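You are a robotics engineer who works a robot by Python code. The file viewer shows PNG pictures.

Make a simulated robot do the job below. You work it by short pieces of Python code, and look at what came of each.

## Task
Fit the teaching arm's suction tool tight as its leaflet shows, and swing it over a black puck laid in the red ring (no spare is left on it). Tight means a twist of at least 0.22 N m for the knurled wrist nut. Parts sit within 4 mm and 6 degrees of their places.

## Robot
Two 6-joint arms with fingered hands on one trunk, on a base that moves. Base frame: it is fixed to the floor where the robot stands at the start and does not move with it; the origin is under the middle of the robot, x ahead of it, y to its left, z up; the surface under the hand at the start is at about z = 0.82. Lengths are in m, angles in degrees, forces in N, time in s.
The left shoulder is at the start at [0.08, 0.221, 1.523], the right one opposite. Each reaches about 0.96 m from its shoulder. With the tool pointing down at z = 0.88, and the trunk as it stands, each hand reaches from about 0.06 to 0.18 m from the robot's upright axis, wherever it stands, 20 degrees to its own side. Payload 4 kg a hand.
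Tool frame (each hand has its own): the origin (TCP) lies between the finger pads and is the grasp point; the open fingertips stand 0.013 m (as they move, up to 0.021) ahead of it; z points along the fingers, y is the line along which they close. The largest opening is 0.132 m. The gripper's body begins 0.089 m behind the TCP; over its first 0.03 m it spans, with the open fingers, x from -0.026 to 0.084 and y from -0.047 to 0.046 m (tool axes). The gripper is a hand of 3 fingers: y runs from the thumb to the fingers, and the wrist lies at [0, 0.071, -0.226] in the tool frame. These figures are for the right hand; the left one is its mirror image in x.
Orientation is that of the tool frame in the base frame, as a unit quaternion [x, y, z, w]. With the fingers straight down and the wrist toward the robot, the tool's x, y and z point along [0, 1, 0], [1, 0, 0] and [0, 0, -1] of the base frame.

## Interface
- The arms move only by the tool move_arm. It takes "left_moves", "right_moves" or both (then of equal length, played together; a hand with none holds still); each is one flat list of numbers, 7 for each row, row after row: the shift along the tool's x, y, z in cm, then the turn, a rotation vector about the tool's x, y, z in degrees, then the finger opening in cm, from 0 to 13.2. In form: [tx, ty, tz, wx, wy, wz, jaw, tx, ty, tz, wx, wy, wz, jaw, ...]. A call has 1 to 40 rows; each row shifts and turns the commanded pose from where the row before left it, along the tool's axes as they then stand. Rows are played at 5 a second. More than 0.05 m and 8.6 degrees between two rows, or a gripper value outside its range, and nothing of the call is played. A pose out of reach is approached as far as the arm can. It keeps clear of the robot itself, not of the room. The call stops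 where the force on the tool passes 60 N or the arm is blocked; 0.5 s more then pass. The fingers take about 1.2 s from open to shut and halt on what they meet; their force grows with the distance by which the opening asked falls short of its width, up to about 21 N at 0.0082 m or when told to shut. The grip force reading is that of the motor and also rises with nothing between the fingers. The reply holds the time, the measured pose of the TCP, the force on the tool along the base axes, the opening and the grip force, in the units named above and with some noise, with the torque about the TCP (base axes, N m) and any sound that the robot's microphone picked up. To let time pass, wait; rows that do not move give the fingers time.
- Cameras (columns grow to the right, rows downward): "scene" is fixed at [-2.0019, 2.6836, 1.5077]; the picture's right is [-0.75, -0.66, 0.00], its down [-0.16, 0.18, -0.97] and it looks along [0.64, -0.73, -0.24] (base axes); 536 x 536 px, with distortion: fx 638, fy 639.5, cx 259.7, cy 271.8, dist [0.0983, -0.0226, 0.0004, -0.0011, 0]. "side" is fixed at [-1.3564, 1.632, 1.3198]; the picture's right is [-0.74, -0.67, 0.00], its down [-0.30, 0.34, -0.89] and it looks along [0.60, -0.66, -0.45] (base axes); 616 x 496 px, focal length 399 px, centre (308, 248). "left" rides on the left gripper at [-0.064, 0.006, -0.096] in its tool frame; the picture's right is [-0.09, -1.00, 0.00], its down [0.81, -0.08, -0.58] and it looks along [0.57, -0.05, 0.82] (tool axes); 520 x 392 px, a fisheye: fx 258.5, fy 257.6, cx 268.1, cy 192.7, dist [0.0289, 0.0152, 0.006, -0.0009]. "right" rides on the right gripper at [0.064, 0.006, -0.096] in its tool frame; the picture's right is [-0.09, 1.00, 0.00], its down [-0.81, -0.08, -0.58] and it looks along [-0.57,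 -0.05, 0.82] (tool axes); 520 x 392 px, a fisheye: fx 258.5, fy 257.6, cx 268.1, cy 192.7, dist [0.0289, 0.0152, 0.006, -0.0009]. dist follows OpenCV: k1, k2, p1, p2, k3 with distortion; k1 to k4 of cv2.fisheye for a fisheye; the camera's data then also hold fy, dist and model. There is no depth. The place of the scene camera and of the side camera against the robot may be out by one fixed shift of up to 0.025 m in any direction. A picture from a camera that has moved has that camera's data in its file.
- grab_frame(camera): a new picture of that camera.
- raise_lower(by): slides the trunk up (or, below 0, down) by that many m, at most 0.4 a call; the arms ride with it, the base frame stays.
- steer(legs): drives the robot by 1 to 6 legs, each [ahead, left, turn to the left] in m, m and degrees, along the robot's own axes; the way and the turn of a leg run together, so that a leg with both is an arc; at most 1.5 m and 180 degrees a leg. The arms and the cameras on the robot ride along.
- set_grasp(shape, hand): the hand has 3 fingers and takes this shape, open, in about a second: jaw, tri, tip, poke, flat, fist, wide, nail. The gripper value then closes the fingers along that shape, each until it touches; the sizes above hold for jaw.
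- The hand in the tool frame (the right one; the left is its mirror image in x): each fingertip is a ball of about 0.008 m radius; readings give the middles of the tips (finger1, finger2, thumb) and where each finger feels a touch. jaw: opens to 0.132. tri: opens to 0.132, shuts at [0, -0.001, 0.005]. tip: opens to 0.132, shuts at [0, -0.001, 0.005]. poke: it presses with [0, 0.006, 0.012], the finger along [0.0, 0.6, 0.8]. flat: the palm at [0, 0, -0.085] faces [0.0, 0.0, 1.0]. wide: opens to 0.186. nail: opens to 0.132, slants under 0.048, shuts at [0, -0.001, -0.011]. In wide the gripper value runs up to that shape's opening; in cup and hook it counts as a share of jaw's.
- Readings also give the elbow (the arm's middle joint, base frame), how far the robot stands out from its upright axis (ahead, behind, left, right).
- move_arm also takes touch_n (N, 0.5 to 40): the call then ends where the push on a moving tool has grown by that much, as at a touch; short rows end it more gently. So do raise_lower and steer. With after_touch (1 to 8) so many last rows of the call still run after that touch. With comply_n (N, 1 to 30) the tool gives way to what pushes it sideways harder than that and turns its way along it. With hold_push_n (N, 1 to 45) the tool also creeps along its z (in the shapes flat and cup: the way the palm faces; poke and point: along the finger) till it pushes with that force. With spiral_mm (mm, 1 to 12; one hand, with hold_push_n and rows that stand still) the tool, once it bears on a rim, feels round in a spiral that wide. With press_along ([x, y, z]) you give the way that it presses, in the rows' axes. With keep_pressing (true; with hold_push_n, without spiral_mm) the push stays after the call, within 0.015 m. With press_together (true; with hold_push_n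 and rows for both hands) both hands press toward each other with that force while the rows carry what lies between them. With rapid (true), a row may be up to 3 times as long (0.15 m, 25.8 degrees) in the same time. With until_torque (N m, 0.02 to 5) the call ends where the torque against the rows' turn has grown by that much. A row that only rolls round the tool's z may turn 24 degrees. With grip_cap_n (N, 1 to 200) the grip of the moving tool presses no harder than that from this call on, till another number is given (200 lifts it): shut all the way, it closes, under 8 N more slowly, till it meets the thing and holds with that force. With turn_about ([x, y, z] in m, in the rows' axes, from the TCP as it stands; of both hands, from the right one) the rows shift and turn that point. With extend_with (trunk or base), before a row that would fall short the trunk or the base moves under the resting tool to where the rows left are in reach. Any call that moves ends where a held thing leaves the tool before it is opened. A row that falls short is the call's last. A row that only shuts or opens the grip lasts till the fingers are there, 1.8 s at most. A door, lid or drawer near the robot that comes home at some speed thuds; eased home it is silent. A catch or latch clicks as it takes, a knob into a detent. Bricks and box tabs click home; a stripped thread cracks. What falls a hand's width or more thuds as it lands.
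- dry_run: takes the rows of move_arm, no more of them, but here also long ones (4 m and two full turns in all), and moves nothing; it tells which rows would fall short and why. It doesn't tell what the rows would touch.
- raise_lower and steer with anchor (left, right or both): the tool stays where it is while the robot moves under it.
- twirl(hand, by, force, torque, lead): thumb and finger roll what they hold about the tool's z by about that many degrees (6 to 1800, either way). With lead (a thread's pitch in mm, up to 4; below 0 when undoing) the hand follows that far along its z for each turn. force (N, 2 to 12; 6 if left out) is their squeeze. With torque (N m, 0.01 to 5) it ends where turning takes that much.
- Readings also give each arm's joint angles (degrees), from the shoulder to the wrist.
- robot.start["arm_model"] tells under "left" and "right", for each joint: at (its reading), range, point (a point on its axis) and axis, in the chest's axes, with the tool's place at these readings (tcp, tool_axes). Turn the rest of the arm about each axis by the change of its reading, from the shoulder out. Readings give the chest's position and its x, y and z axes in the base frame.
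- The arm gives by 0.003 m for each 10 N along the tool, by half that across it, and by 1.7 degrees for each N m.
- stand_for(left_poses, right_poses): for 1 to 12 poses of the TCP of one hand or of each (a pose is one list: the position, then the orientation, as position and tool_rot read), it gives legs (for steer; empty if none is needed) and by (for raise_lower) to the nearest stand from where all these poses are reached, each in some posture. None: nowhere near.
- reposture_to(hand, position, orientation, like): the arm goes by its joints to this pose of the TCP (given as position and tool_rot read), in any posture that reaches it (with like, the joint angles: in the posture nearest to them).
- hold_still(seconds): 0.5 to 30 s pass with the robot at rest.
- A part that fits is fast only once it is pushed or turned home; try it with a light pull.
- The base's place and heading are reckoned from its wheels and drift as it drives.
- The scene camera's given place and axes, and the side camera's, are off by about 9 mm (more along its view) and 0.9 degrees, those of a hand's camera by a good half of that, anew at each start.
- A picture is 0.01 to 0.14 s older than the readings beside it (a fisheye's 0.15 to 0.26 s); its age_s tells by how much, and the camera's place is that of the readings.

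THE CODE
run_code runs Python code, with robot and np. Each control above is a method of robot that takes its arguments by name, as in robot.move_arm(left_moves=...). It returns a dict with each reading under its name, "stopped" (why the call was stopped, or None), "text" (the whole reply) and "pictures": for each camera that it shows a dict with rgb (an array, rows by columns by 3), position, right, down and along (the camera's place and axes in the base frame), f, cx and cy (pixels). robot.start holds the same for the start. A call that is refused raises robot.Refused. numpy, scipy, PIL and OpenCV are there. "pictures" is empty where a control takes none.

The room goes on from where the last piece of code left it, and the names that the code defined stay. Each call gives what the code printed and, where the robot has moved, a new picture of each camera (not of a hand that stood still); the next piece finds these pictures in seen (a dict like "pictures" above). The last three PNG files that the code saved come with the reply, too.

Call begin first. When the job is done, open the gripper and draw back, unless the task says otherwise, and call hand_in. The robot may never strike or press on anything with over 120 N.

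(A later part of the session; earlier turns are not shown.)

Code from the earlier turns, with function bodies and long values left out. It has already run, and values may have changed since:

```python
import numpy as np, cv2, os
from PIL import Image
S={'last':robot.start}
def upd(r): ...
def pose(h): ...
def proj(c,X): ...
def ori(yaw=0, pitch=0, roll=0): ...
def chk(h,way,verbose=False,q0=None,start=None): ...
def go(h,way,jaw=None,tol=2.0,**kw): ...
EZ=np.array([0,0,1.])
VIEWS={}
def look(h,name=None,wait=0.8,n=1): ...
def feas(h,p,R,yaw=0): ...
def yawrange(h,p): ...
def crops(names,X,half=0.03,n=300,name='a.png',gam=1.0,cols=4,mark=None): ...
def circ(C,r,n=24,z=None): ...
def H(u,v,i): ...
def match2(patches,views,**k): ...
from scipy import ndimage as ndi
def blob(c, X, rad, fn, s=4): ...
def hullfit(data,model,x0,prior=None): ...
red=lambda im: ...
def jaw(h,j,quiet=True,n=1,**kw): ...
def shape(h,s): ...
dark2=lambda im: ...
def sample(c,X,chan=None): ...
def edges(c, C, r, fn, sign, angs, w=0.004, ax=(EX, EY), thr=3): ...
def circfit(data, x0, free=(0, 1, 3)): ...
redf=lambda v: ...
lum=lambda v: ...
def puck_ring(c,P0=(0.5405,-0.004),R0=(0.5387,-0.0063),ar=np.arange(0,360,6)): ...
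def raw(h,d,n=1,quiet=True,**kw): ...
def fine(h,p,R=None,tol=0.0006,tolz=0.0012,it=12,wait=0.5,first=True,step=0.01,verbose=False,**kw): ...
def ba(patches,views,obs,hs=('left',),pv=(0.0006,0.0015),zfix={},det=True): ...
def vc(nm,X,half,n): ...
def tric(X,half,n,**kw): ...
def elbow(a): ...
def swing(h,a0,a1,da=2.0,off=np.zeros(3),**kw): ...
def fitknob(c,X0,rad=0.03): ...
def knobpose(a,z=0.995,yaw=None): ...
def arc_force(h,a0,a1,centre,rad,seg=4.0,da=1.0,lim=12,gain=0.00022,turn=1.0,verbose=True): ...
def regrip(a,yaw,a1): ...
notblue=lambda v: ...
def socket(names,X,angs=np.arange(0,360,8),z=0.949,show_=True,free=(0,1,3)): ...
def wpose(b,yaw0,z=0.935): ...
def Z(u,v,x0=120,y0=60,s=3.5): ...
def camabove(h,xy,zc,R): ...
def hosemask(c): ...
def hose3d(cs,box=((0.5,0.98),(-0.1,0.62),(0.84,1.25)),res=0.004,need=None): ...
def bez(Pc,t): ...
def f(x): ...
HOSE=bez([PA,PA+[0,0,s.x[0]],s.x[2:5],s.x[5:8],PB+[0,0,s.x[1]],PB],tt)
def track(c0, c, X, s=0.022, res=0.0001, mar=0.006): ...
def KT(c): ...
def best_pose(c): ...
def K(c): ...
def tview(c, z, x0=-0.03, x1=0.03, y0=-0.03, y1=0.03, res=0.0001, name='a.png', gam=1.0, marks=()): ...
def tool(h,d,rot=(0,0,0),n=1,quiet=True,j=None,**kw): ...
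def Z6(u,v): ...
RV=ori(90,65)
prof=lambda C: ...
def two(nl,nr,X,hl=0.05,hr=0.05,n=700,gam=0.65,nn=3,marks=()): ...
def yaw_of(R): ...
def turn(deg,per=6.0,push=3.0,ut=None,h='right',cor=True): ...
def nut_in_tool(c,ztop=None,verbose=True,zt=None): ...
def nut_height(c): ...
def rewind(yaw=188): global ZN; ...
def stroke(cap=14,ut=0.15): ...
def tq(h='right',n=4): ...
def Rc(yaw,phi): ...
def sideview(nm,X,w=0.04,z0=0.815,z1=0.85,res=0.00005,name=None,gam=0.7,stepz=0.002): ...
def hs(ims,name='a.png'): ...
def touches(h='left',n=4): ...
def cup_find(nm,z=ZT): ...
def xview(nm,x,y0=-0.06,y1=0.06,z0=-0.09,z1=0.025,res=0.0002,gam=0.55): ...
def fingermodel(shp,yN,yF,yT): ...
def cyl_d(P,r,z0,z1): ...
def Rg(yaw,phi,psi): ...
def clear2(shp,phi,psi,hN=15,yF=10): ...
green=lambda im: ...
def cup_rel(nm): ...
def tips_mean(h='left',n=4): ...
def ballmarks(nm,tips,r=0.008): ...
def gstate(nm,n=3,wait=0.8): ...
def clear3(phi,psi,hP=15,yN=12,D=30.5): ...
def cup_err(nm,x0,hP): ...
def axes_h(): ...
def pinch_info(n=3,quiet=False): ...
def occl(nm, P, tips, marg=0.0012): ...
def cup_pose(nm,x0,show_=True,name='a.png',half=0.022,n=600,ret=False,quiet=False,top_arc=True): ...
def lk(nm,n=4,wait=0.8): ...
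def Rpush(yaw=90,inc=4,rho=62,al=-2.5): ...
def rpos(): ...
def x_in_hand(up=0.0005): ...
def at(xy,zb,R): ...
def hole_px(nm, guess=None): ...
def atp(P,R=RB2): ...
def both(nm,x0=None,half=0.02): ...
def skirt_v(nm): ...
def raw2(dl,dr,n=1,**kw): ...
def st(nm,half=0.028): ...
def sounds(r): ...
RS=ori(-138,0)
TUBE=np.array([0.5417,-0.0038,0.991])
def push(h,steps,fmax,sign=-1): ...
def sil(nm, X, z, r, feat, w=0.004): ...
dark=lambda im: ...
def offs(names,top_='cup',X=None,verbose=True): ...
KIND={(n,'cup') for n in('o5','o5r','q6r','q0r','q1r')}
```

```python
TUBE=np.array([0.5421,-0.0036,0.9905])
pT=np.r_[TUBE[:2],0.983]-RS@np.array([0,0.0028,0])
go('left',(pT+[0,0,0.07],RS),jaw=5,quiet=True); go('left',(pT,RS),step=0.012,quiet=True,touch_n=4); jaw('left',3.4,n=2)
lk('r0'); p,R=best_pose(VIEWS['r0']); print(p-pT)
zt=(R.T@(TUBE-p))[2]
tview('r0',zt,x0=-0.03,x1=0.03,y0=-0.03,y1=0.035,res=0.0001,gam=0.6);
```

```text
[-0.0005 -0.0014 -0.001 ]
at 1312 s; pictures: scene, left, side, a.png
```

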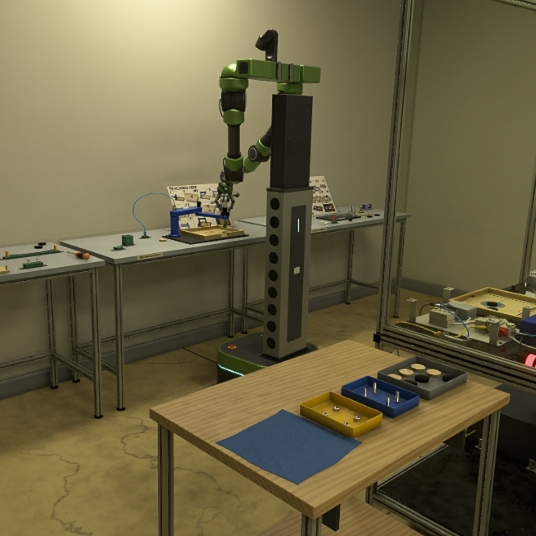

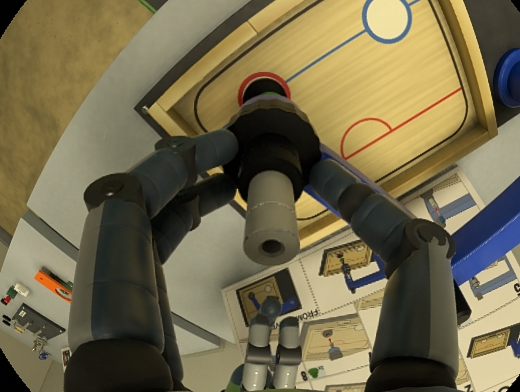

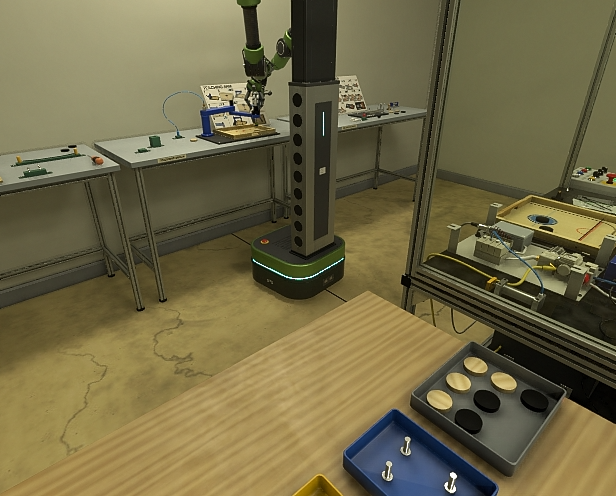

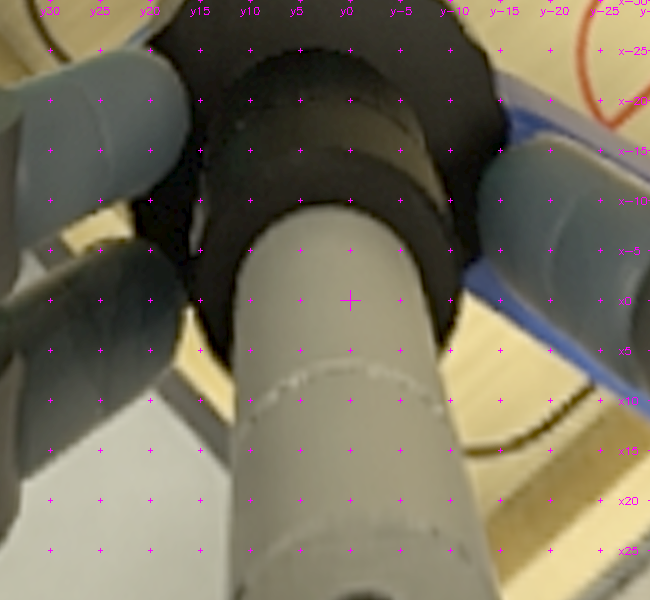

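```python
def rdiff(nm=None):
    nm=nm or 'tmp'; look('right',nm,n=3,wait=0.6); X=np.array([0.541,-0.005])
    pk,rp,rg=sil(nm,X,0.8425,0.020,dark,0.006); cu,rc,_=sil(nm,X,0.8735,0.0138,lambda im:im[...,1]-im[...,0],0.006); KIND.add((nm,'cup')); return (cu-pk)*1e3
jaw('left',0,n=8,grip_cap_n=16); d0=rdiff(); print(d0,S['last']['left_mean force'],S['last']['left_torque'],S['last'].get('left_touch'),S['last']['left_grip_force'])
u=np.array([-2.6,-4.0,0]); u/=np.linalg.norm(u); tot=0
for i in range(7):
    raw('left',u*0.0015,n=2); tot+=1.5; d=rdiff(); print(tot,'diff %.2f'%d,pose('left')[0],S['last']['left_mean force'],S['last']['left_torque'])
    if d<0.2 or np.linalg.norm(S['last']['left_mean force'])>12: break
```

```text
3.5916666666666486 [0.26, -0.1, 0.06] [-0.01, -0.01, -0.03] [[-0.0078, 0.0144, 0.0047], [0.0083, 0.0121, 0.004], [0.0002, -0.0127, 0.0042]] 16.0
1.5 diff 3.55 [ 0.5439 -0.0038  0.9818] [2.44, 2.52, 0.08] [0.02, 0.04, -0.07]
3.0 diff 3.38 [ 0.5437 -0.0044  0.9814] [2.3, 3.34, -0.1] [0.01, 0.01, -0.04]
4.5 diff 3.18 [ 0.5436 -0.0046  0.9814] [3.3, 3.66, 0.11] [0.0, 0.0, -0.03]
6.0 diff 2.36 [ 0.5443 -0.0057  0.9819] [5.51, 4.2, -0.23] [0.06, 0.01, 0.0]
7.5 diff 1.99 [ 0.5443 -0.006   0.9809] [5.7, 3.96, -0.14] [0.0, -0.04, -0.02]
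9.0 diff 1.12 [ 0.5423 -0.0079  0.9819] [6.43, 4.64, -0.2] [0.02, -0.02, -0.01]
10.5 diff -0.67 [ 0.5409 -0.0084  0.9819] [5.99, 5.05, 0.19] [0.04, 0.02, 0.02]
at 1324 s; pictures: scene, left, side
```

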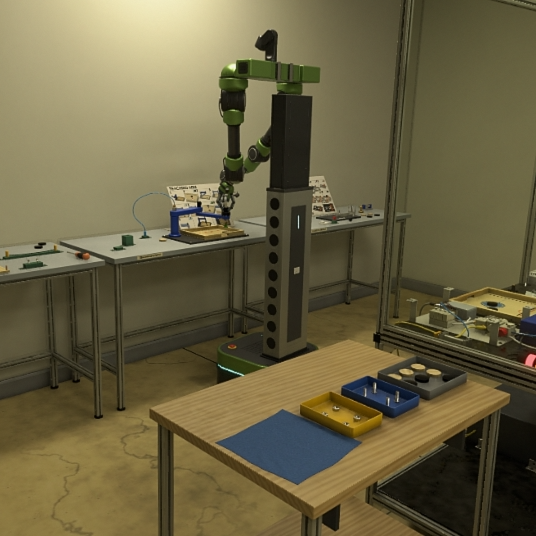

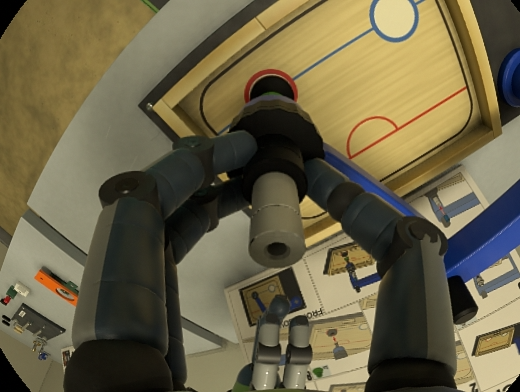

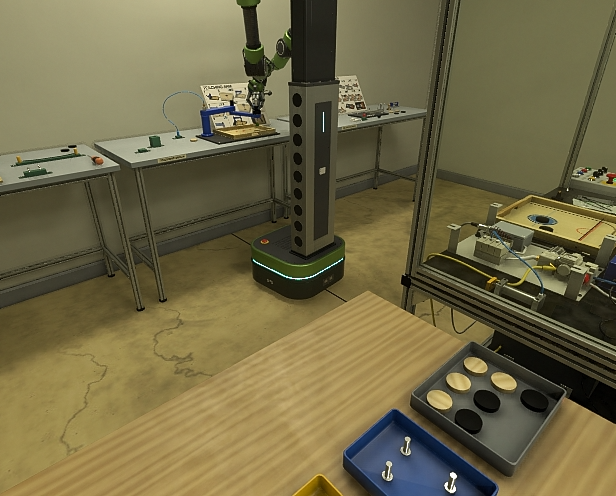

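```python
def unload(h='left',n=6,k=0.0003):
    for i in range(n):
        r=upd(robot.hold_still(seconds=0.5)); F=np.array(r[h+'_mean force']); 
        if np.hypot(*F[:2])<1.0: break
        raw(h,np.r_[F[:2]*k,0],n=1)
    print('unloaded',F,pose(h)[0])
unload(); print(rdiff('r1r'))
PVa=np.array([0.45,-0.14,0.93])
go('right',[(np.array([0.56,-0.16,0.97]),ori(105,65)),(np.array([0.46,-0.16,0.96]),RV)],quiet=True); go('right',(PVa,RV),jaw=9,quiet=True)
print(rdiff('r2r')); offs(['r1r','r2r'])
crops(['r1r','r2r'],np.array([0.54,-0.007,0.865]),0.04,500,gam=0.8,mark=[np.array([[0.54,-0.007,z] for z in np.arange(0.837,0.9,0.004)])]);
```

```text
unloaded [-0.68  0.17 -0.1 ] [ 0.5418 -0.0077  0.9821]
-0.4499999999999964
0.4583333333333314
r1r dir [0.9  0.44] puck -2.19 (r 20.1)  tool -2.64 (r 13.1)  diff -0.45
r2r dir [ 0.81 -0.58] puck 1.07 (r 20.0)  tool 1.52 (r 12.2)  diff 0.46
tool - puck (mm) [-0.07 -0.88] res [ 0. -0.]
at 1335 s; pictures: scene, right, side, a.png
```

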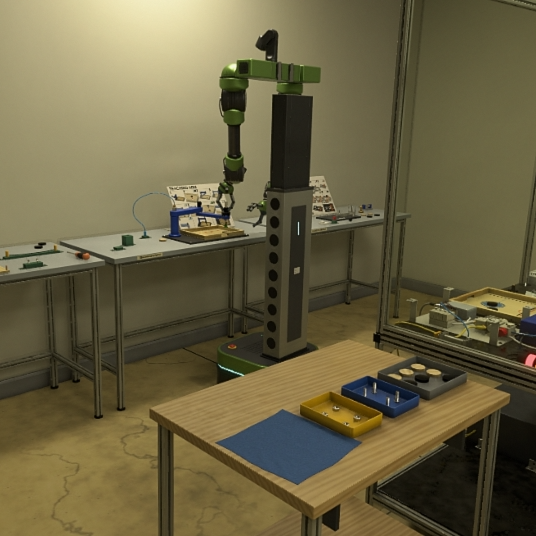

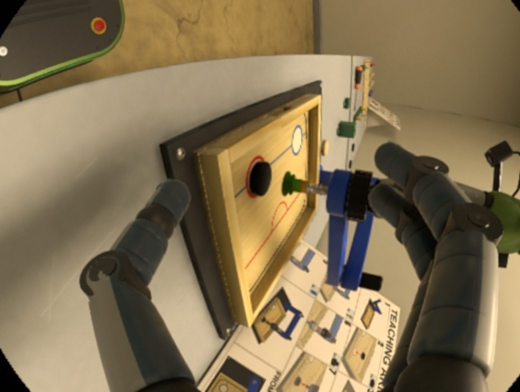

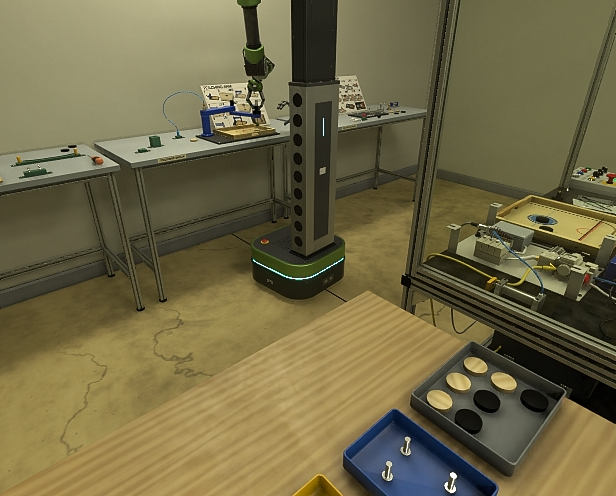

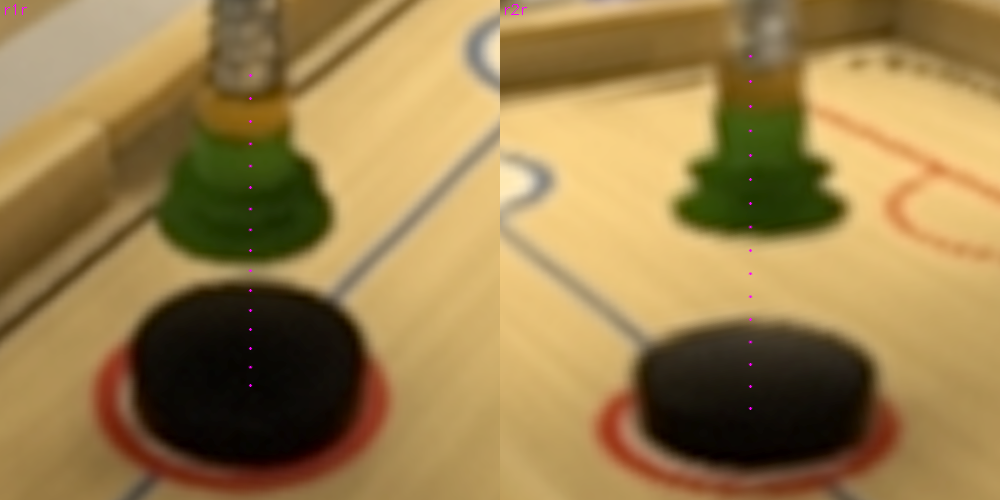

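```python
jaw('left',0,n=3,grip_cap_n=3); jaw('left',3.2,n=3); jaw('left',5,n=2,grip_cap_n=200)
raw('left',[0,0,0.085],n=6); print(rdiff('r3r'))
go('right',(np.array([0.44,-0.20,1.02]),RV),quiet=True)
go('left',[(np.array([0.51,0.10,1.065]),RS),(np.array([0.50,0.30,1.05]),ori(-128,0)),(np.array([0.58,0.46,1.0]),ori(-118,0))],jaw=9,quiet=True)
lk('u0')
PLUG=np.array([0.81,0.374,0.86])
Image.fromarray(cv2.resize(VIEWS['u0']['rgb'],None,fx=2,fy=2,interpolation=cv2.INTER_CUBIC)).save('a.png')
for dz in(0,0.05,0.1,0.13):
    for yaw in(-150,-130,-110): print(dz,yaw,chk('left',[(np.array([0.68,0.45,0.96+dz]),ori(yaw,0)),(PLUG+[0,0,dz],ori(yaw,0))])[-1])
print(HOSE)
```

```text
0.3749999999999969
0 -150 ([3.9, 41.1, 0.0, 12.1, -51.9, -19.7, -109.5], 21.4)
0 -130 ([2.2, 41.5, 0.0, 12.1, -57.2, -31.9, -87.8], 29.2)
0 -110 ([1.3, 42.1, 0.0, 12.1, -54.4, -43.2, -73.5], 39.7)
0.05 -150 ([3.5, 37.8, 0.0, 27.4, -32.1, -32.5, -131.4], 0)
0.05 -130 ([1.6, 45.6, 0.0, 12.1, -49.2, -38.9, -97.5], 3.9)
0.05 -110 ([0.7, 46.1, 0.0, 12.1, -49.6, -50.2, -80.4], 15.6)
0.1 -150 ([3.5, 30.8, 0.0, 48.9, -23.6, -45.4, -142.2], 0)
0.1 -130 ([1.5, 34.7, 0.0, 42.1, -36.4, -53.9, -115.8], 0)
0.1 -110 ([0.3, 42.3, 0.0, 28.3, -42.9, -62.3, -92.6], 0)
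0.13 -150 ([3.5, 29.2, 0.0, 56.7, -21.5, -51.1, -145.4], 0)
0.13 -130 ([1.5, 32.5, 0.0, 51.1, -33.9, -59.5, -120.5], 0)
0.13 -110 ([0.3, 38.0, 0.0, 41.5, -40.2, -69.0, -99.1], 0)
[[0.7022 0.2473 1.01  ]
 [0.7022 0.2473 1.0098]
 [0.7022 0.2472 1.0098]
 [0.7021 0.2472 1.0099]
 [0.702  0.2471 1.01  ]
 [0.702  0.247  1.0102]
 [0.7019 0.2469 1.0106]
 [0.7018 0.2468 1.011 ]
 [0.7017 0.2466 1.0115]
 [0.7016 0.2465 1.0121]
 [0.7015 0.2464 1.0127]
 [0.7014 0.2463 1.0134]
 [0.7014 0.2462 1.0142]
 [0.7013 0.2461 1.015 ]
 [0.7012 0.246  1.0159]
 [0.7012 0.246  1.0169]
 [0.7012 0.2459 1.0179]
 [0.7012 0.2459 1.0189]
 [0.7012 0.2459 1.02  ]
 [0.7012 0.2459 1.0212]
 [0.7012 0.246  1.0224]
 [0.7013 0.2461 1.0236]
 [0.7014 0.2462 1.0248]
 [0.7015 0.2464 1.0261]
 [0.7017 0.2466 1.0274]
 [0.7019 0.2468 1.0287]
 [0.7021 0.2471 1.0301]
 [0.7023 0.2474 1.0314]
 [0.7026 0.2478 1.0328]
 [0.7029 0.2482 1.0342]
 [0.7032 0.2486 1.0356]
 [0.7036 0.2491 1.037 ]
 [0.704  0.2496 1.0384]
 [0.7044 0.2502 1.0399]
 [0.7049 0.2509 1.0413]
 [0.7054 0.2515 1.0427]
 [0.706  0.2523 1.0441]
 [0.7066 0.253  1.0455]
 [0.7072 0.2539 1.0469]
 [0.7079 0.2547 1.0483]
 [0.7086 0.2557 1.0497]
 [0.7093 0.2566 1.0511]
 [0.7101 0.2577 1.0524]
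 [0.7109 0.2587 1.0538]
 [0.7118 0.2599 1.0551]
 [0.7127 0.2611 1.0564]
 [0.7136 0.2623 1.0576]
 [0.7146 0.2636 1.0589]
 [0.7156 0.2649 1.0601]
 [0.7166 0.2663 1.0613]
 [0.7177 0.2677 1.0625]
 [0.7188 0.2692 1.0636]
 [0.72   0.2707 1.0647]
 [0.7212 0.2722 1.0658]
 [0.7224 0.2738 1.0668]
 [0.7237 0.2755 1.0678]
 [0.725  0.2772 1.0688]
 [0.7263 0.2789 1.0697]
 [0.7276 0.2807 1.0706]
 [0.729  0.2825 1.0714]
 [0.7305 0.2844 1.0722]
 [0.7319 0.2863 1.073 ]
 [0.7334 0.2882 1.0737]
 [0.7349 0.2902 1.0744]
 [0.7365 0.2922 1.075 ]
 [0.738  0.2943 1.0756]
 [0.7396 0.2964 1.0762]
 [0.7412 0.2985 1.0767]
 [0.7429 0.3006 1.0771]
 [0.7446 0.3028 1.0775]
 [0.7462 0.305  1.0779]
 [0.748  0.3072 1.0782]
 [0.7497 0.3094 1.0784]
 [0.7514 0.3117 1.0786]
 [0.7532 0.314  1.0788]
 [0.755  0.3163 1.0789]
 [0.7568 0.3186 1.0789]
 [0.7586 0.3209 1.0789]
 [0.7604 0.3233 1.0789]
 [0.7622 0.3256 1.0788]
 [0.7641 0.328  1.0786]
 [0.7659 0.3304 1.0784]
 [0.7678 0.3328 1.0782]
 [0.7697 0.3352 1.0778]
 [0.7715 0.3376 1.0775]
 [0.7734 0.34   1.0771]
 [0.7753 0.3424 1.0766]
 [0.7772 0.3448 1.0761]
 [0.779  0.3472 1.0755]
 [0.7809 0.3496 1.0749]
 [0.7828 0.352  1.0742]
 [0.7847 0.3543 1.0735]
 [0.7865 0.3567 1.0727]
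 [0.7884 0.359  1.0718]
 [0.7902 0.3614 1.071 ]
 [0.7921 0.3637 1.07  ]
 [0.7939 0.366  1.069 ]
 [0.7957 0.3683 1.068 ]
 [0.7975 0.3705 1.0669]
 [0.7993 0.3728 1.0658]
 [0.801  0.375  1.0646]
 [0.8028 0.3772 1.0634]
 [0.8045 0.3793 1.0621]
 [0.8062 0.3815 1.0608]
 [0.8079 0.3836 1.0594]
 [0.8096 0.3856 1.058 ]
 [0.8112 0.3876 1.0565]
 [0.8129 0.3896 1.055 ]
 [0.8145 0.3916 1.0534]
 [0.816  0.3935 1.0518]
 [0.8176 0.3954 1.0502]
 [0.8191 0.3972 1.0485]
 [0.8205 0.399  1.0468]
 [0.822  0.4007 1.045 ]
 [0.8234 0.4024 1.0432]
 [0.8248 0.404  1.0414]
 [0.8261 0.4056 1.0395]
 [0.8274 0.4072 1.0376]
 [0.8287 0.4086 1.0357]
 [0.8299 0.4101 1.0337]
 [0.8311 0.4115 1.0317]
 [0.8323 0.4128 1.0296]
 [0.8334 0.414  1.0275]
 [0.8344 0.4152 1.0254]
 [0.8355 0.4164 1.0233]
 [0.8364 0.4175 1.0211]
 [0.8374 0.4185 1.0189]
 [0.8383 0.4195 1.0167]
 [0.8391 0.4204 1.0145]
 [0.8399 0.4212 1.0122]
 [0.8407 0.422  1.0099]
 [0.8414 0.4227 1.0076]
 [0.8421 0.4234 1.0052]
 [0.8427 0.4239 1.0029]
 [0.8433 0.4245 1.0005]
 [0.8438 0.4249 0.9981]
 [0.8443 0.4253 0.9957]
 [0.8447 0.4256 0.9933]
 [0.8451 0.4259 0.9908]
 [0.8454 0.4261 0.9884]
 [0.8457 0.4262 0.9859]
 [0.846  0.4262 0.9834]
 [0.8462 0.4262 0.981 ]
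 [0.8463 0.4262 0.9785]
 [0.8464 0.426  0.976 ]
 [0.8464 0.4258 0.9735]
 [0.8464 0.4256 0.971 ]
 [0.8464 0.4252 0.9685]
 [0.8463 0.4248 0.966 ]
 [0.8461 0.4244 0.9635]
 [0.846  0.4239 0.961 ]
 [0.8457 0.4233 0.9585]
 [0.8454 0.4226 0.956 ]
 [0.8451 0.4219 0.9535]
 [0.8448 0.4212 0.9511]
 [0.8444 0.4204 0.9486]
 [0.8439 0.4195 0.9462]
 [0.8434 0.4186 0.9437]
 [0.8429 0.4177 0.9413]
 [0.8424 0.4167 0.9389]
 [0.8418 0.4156 0.9365]
 [0.8411 0.4145 0.9341]
 [0.8405 0.4134 0.9318]
 [0.8398 0.4122 0.9294]
 [0.8391 0.411  0.9271]
 [0.8383 0.4097 0.9248]
 [0.8375 0.4084 0.9226]
 [0.8367 0.4071 0.9204]
 [0.8359 0.4058 0.9182]
 [0.835  0.4044 0.916 ]
 [0.8342 0.403  0.9138]
 [0.8333 0.4016 0.9117]
 [0.8324 0.4002 0.9097]
 [0.8315 0.3987 0.9076]
 [0.8306 0.3973 0.9056]
 [0.8297 0.3958 0.9037]
 [0.8287 0.3944 0.9017]
 [0.8278 0.393  0.8999]
 [0.8269 0.3915 0.898 ]
 [0.826  0.3901 0.8962]
 [0.825  0.3887 0.8945]
 [0.8241 0.3873 0.8928]
 [0.8233 0.3859 0.8911]
 [0.8224 0.3846 0.8895]
 [0.8215 0.3833 0.888 ]
 [0.8207 0.3821 0.8865]
 [0.8199 0.3809 0.8851]
 [0.8192 0.3797 0.8837]
 [0.8184 0.3786 0.8824]
 [0.8177 0.3776 0.8811]
 [0.8171 0.3766 0.8799]
 [0.8165 0.3757 0.8788]
 [0.8159 0.3749 0.8777]
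 [0.8155 0.3742 0.8767]
 [0.815  0.3735 0.8757]
 [0.8147 0.373  0.8748]
 [0.8144 0.3726 0.874 ]
 [0.8142 0.3723 0.8733]
 [0.814  0.3721 0.8726]
 [0.814  0.372  0.872 ]]
at 1350 s; pictures: scene, right, left, side, a.png
```

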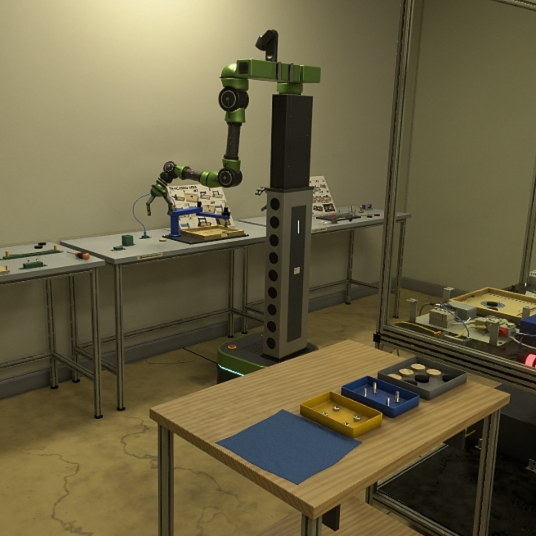

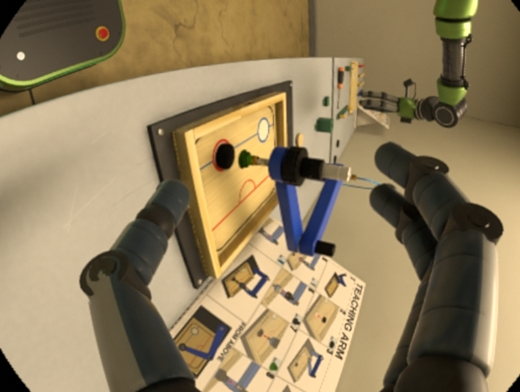

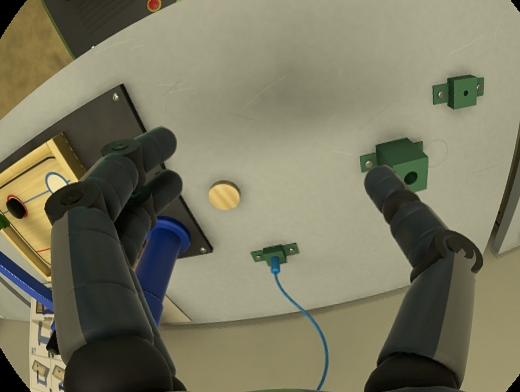

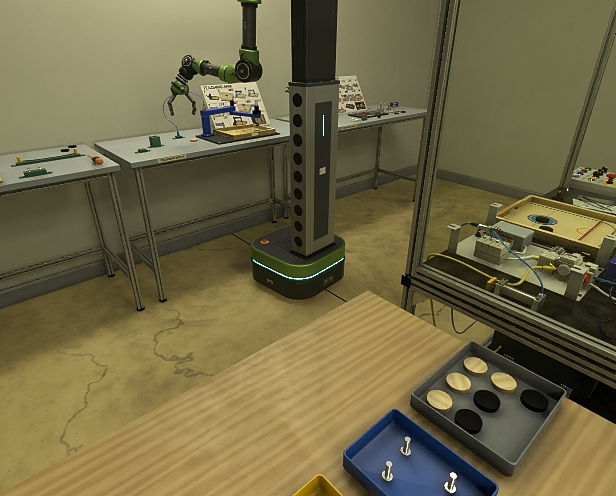

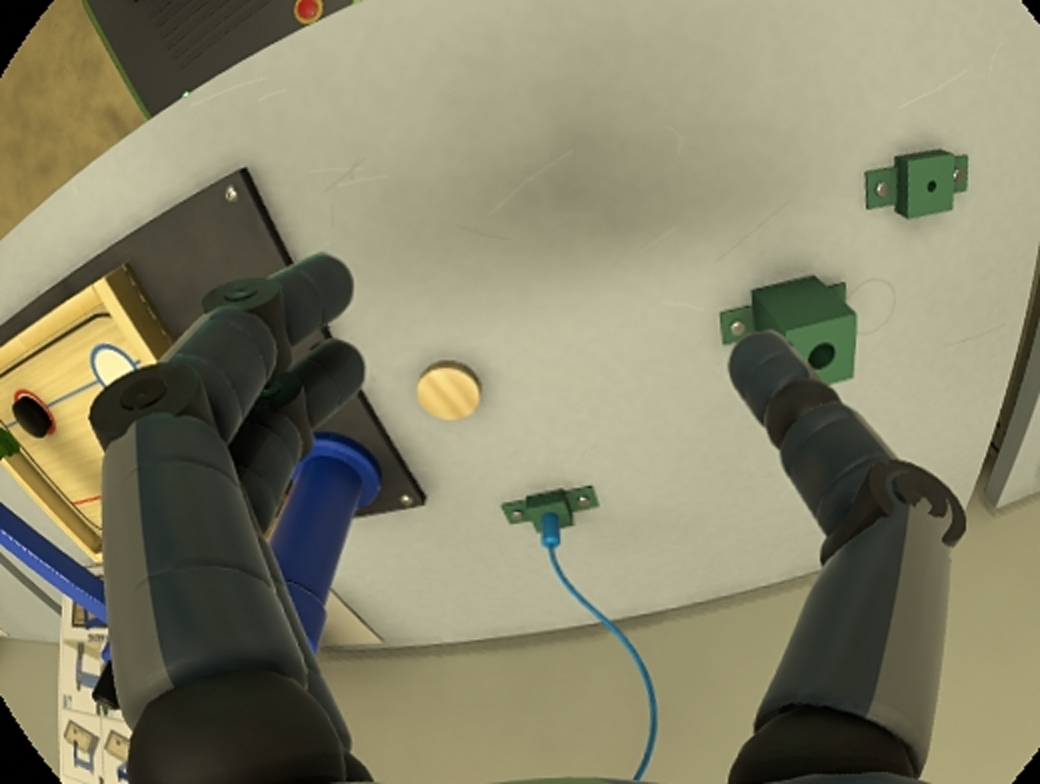

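```python
raw('left',[0,0,0.03],n=2); raw('right',[0,0,0.02],n=2)
r=upd(robot.raise_lower(by=-0.11)); print(r['chest position'],r['left_position'],r['right_position'],r['stopped'])
go('left',(np.array([0.725,0.43,0.885]),ori(-118,0)),jaw=6,quiet=True); lk('u1',n=5)
go('left',(np.array([0.745,0.385,0.885]),ori(-85,0)),quiet=True); lk('u2',n=5)
crops(['u1','u2'],np.array([0.812,0.373,0.855]),0.04,700,gam=0.8,mark=[np.array([0.812,0.373,0.865])]);
```

```text
[0.1194, 0.0808, 1.476] [0.5796, 0.4626, 0.922] [0.4384, -0.2002, 0.932] None
at 1360 s; pictures: scene, right, left, side, a.png
```

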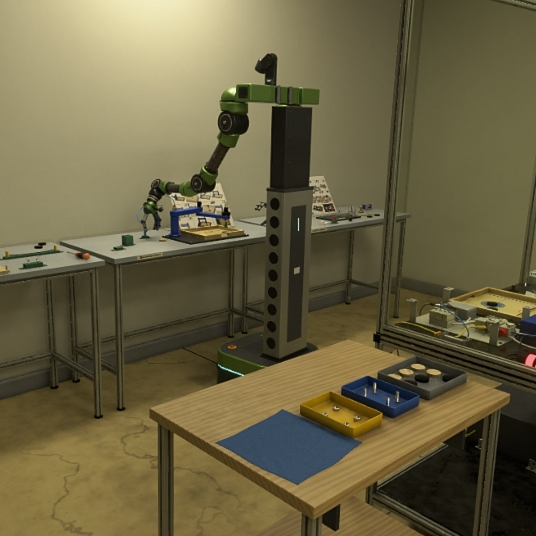

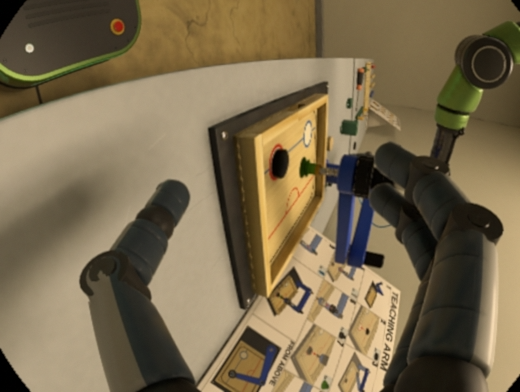

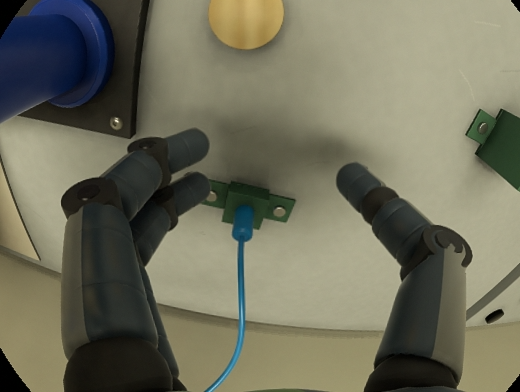

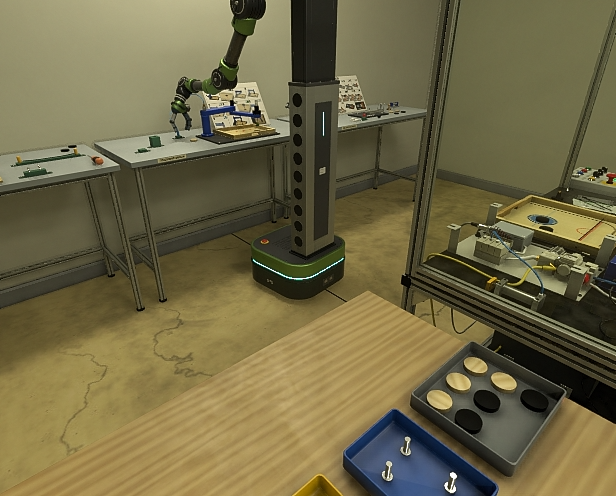

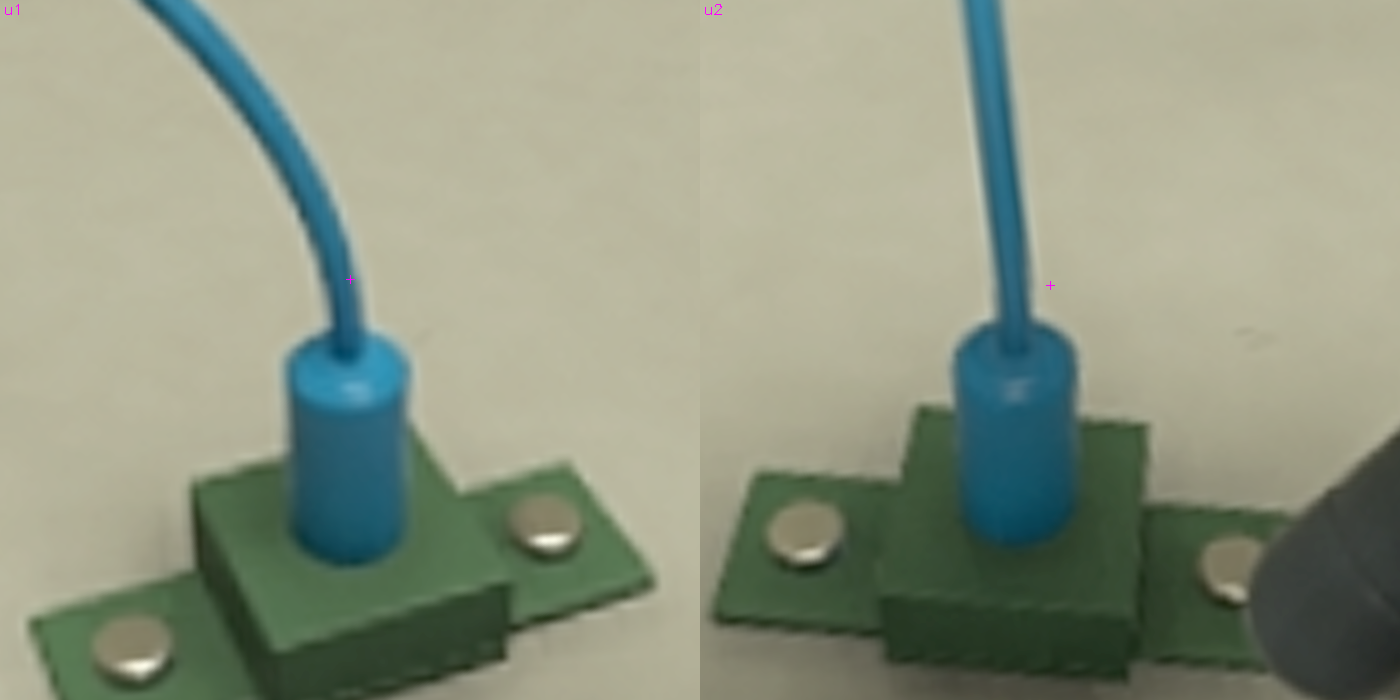

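```python
Xc=np.array([0.812,0.373,0.855])
print(tric(Xc,0.04,700,u1=(348,371),u2=(315,365)),tric(Xc,0.04,700,u1=(350,523),u2=(317,500)),tric(Xc,0.04,700,u1=(347,357),u2=(313,352)))
look('right','u2r',n=4,wait=0); print(S['last']['left_mean force'])
crops(['u0','u1','u2'],np.array([0.83,0.40,0.93]),0.11,460,gam=0.8,mark=[HOSE[::6]]);
crops(['q0r','u2r'],np.array([0.74,0.30,1.03]),0.12,600,'b.png',gam=0.8,mark=[HOSE[::10]]);
```

```text
(array([0.8058, 0.3768, 0.8582]), [0.4, 0.4]) (array([0.8053, 0.3769, 0.8357]), [0.5, 0.5]) (array([0.8057, 0.377 , 0.8604]), [0.4, 0.4])
[0.1, -0.26, -0.04]
at 1360 s; pictures: a.png, b.png
```

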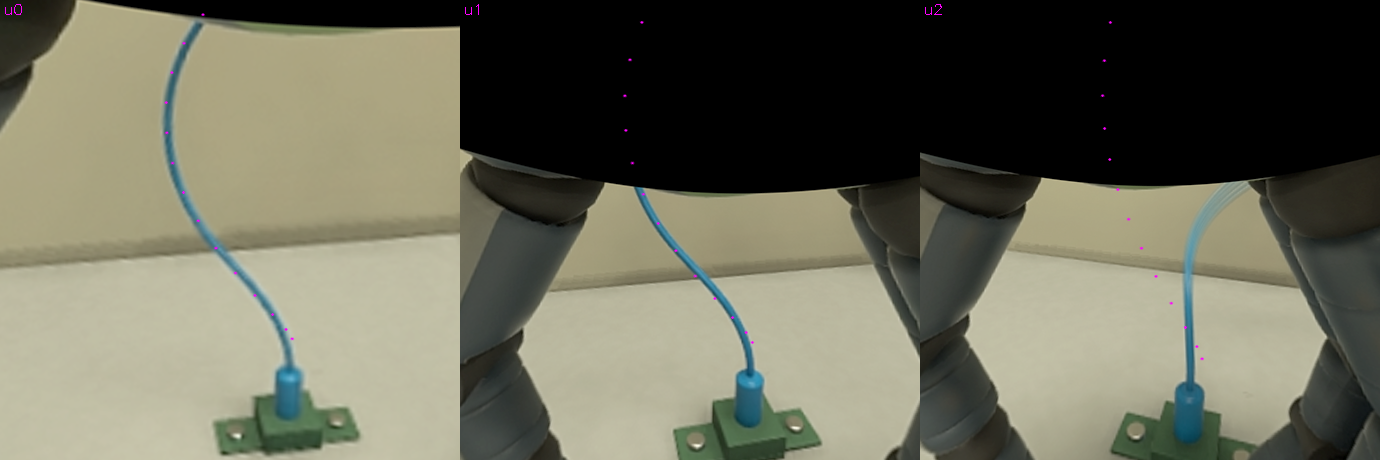

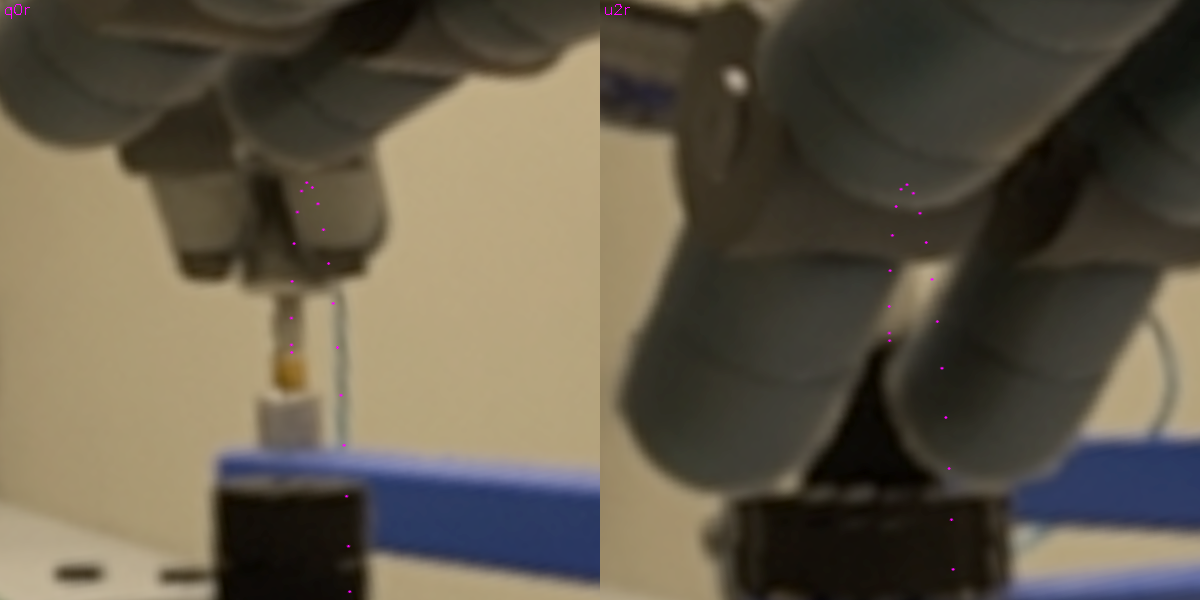

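```python
PLUG=np.array([0.8056,0.3769,0.8582])
RH=ori(-115,0); AXP=np.array([0,0.0045,0])
pH=np.r_[PLUG[:2],0.8535]-RH@AXP
xh=RH[:,0]
print(chk('left',[(pH-0.045*xh+[0,0,0.02],RH),(pH+[0,0,0.02],RH),(pH,RH)]))
go('left',[(pH-0.045*xh+[0,0,0.02],RH)],step=0.01,ang=3,jaw=5,quiet=True)
go('left',[(pH+[0,0,0.016],RH)],step=0.006,quiet=True)
lk('u3',wait=2.0,n=4); print(S['last']['left_mean force'])
crops(['u3'],PLUG,0.04,700,gam=0.8,mark=[PLUG,circ(PLUG,0.007),circ(PLUG-[0,0,0.0225],0.007)]);
```

```text
[([3.6, 27.0, 0.0, 59.0, -37.2, -68.9, -110.3], 0), ([1.4, 36.4, 0.0, 43.2, -39.3, -65.1, -104.2], 0), ([1.4, 38.6, 0.0, 35.7, -41.0, -61.1, -100.4], 0)]
[0.07, -0.09, 0.1]
at 1367 s; pictures: scene, left, side, a.png
```

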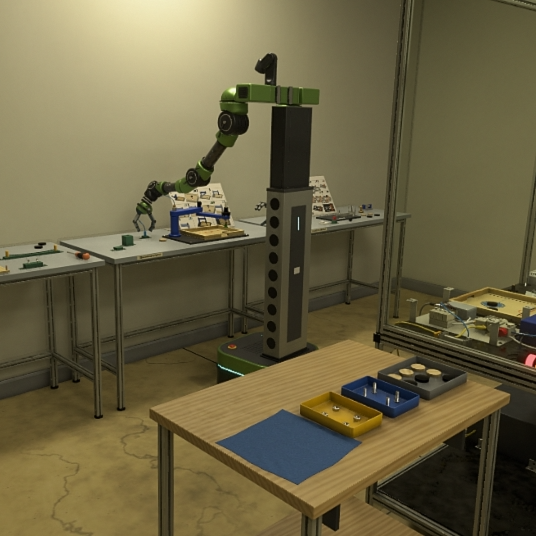

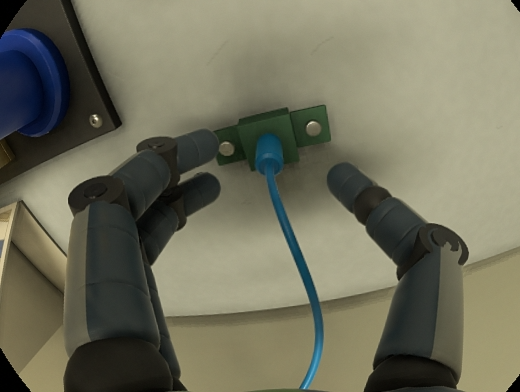

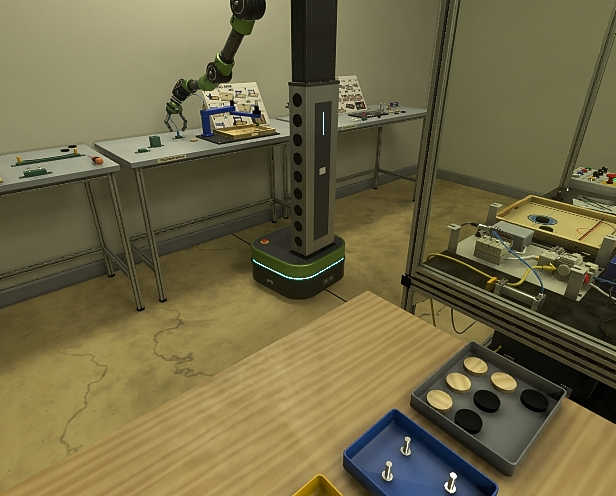

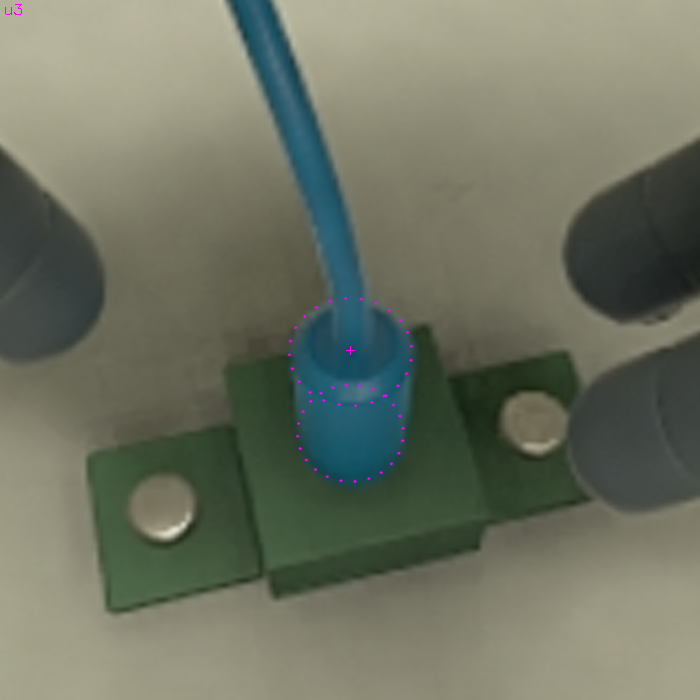

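```python
p,R=best_pose(VIEWS['u3']); print(p-pH)
jaw('left',3.0,n=2)
raw('left',pH+[0,0,0.001]-p,n=5); jaw('left',2.0,n=2)
lk('u4',wait=1.0); p,R=best_pose(VIEWS['u4']); print(p-pH,R.T@(PLUG-p),S['last']['left_mean force'],S['last'].get('left_touch'))
tview('u4',(R.T@(PLUG-p))[2],x0=-0.025,x1=0.02,y0=-0.025,y1=0.03,res=0.00008,gam=0.7);
```

```text
[-0.0006 -0.002   0.017 ]
[0.0001 0.0001 0.0018] [ 0.      0.0046 -0.0029] [0.1, 0.0, -0.01] None
at 1372 s; pictures: scene, left, side, a.png
```

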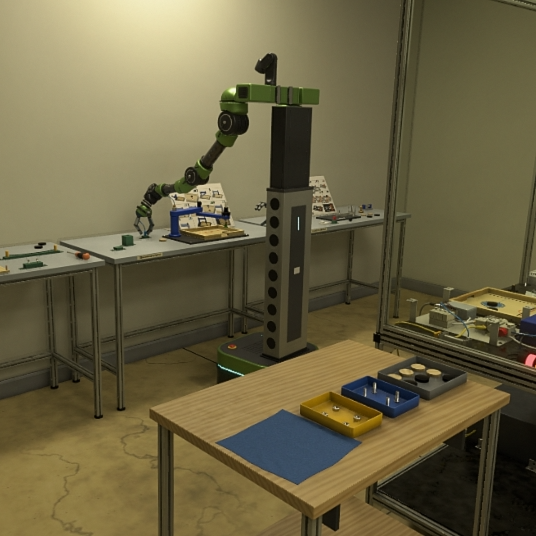

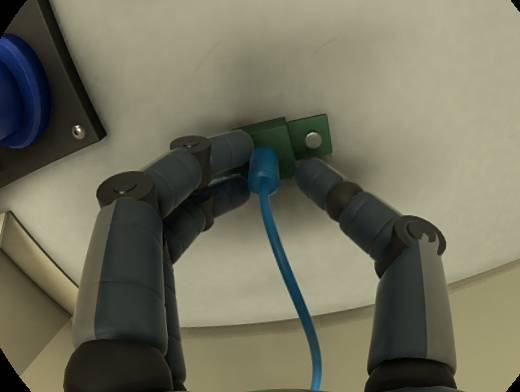

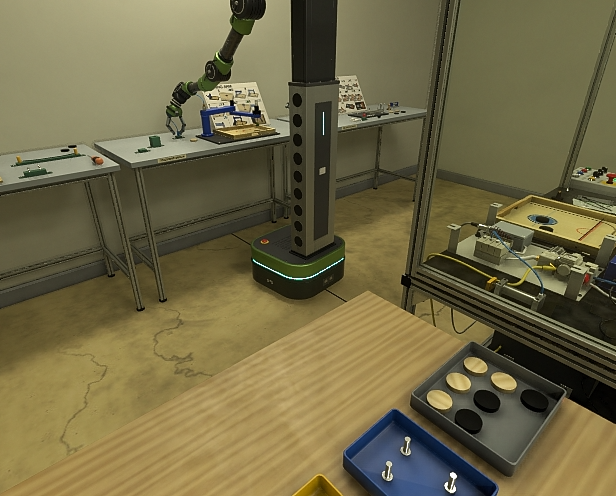

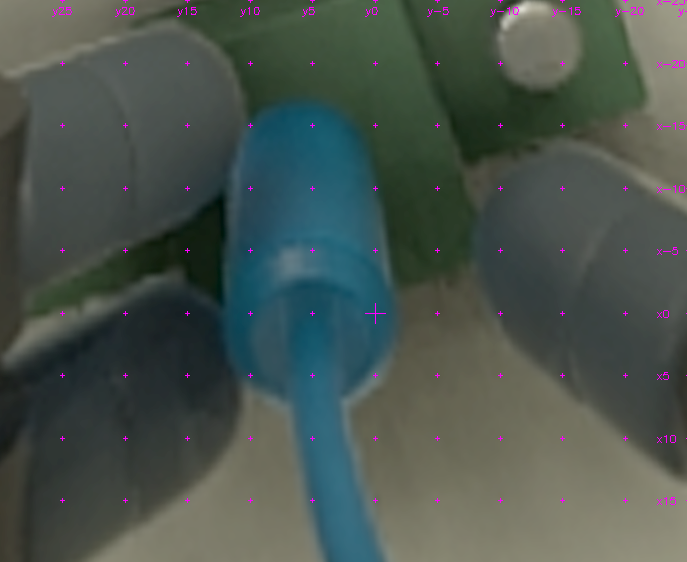

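```python
tool('left',[0.0005,0.0014,0.0012],n=2); jaw('left',1.4,n=2)
r=jaw('left',0.0,n=8,grip_cap_n=10,quiet=False); gstate('u5')
r=raw('left',[0,0,0.003],n=3); r=upd(robot.hold_still(seconds=0.5)); print(r['left_mean force'])
r=raw('left',[0,0,0.020],n=10,touch_n=5,quiet=False); gstate('u6')
upd(robot.hold_still(seconds=5)); gstate('u7',wait=0)
hs([tview(n,-0.004,x0=-0.025,x1=0.02,y0=-0.018,y1=0.025,res=0.0001,gam=0.7,name=None) for n in('u5','u6','u7')],'a.png')
```

```text
t=1376.4 stopped=None
 left p=[0.8088, 0.3813, 0.8526] q=[0.976, -0.22, 0.0, 0.0] F=[0.2, -1.0, -0.3] T=[0.0, -0.02, 0.0] open=0.0024 grip=7.4 J=[1.5, 36.8, 0.0, 39.5, -40.3, -62.2, -102.0]
 extra: {'left_mean force': [0.0, -0.45, -0.06], 'left_touch': [[-0.0066, 0.0071, 0.0051], [0.0059, 0.0072, 0.006], [-0.0005, -0.0031, 0.0042]], 'right_mean force': [0.23, 0.22, 0.08], "left joints allow a turn about the tool's z of": [50.0, -20.0]}
u5 open 0.0024 grip 7.5 F [-0.13, -0.38, -0.48] 
 tips [[-12.0, 9.2, 5.7], [12.4, 9.4, 5.4], [0.2, -8.6, 3.4]] 
 touch [[-6.6, 7.5, 4.7], [5.8, 7.5, 5.9], [0.4, -3.1, 3.6]]
[-0.04, -0.06, 0.05]
t=1381.1 stopped=None
 left p=[0.8074, 0.3821, 0.8777] q=[0.976, -0.22, 0.0, 0.0] F=[0.0, -0.2, 0.1] T=[0.02, -0.01, 0.04] open=0.0024 grip=6.6 J=[1.5, 34.7, 0.0, 47.2, -38.5, -66.6, -106.0]
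 extra: {'left_touch': [[-0.0063, 0.007, 0.0051], [0.0065, 0.0076, 0.0041], [0.0, -0.0038, 0.0038]], "left joints allow a turn about the tool's z of": [50.0, -30.0]}
u6 open 0.0024 grip 7.0 F [0.18, 0.22, 0.21] 
 tips [[-12.0, 9.2, 5.7], [12.4, 9.4, 5.4], [0.2, -8.6, 3.4]] 
 touch [[-6.2, 6.8, 4.9], [5.8, 7.7, 4.4], [-0.5, -2.9, 3.9]]
u7 open 0.0024 grip 7.2 F [0.01, 0.06, -0.24] 
 tips [[-12.0, 9.2, 5.7], [12.4, 9.4, 5.4], [0.2, -8.6, 3.4]] 
 touch [[-6.1, 6.9, 5.1], [5.8, 8.4, 4.7], [0.1, -2.1, 4.1]]
at 1387 s; pictures: scene, left, side, a.png
```

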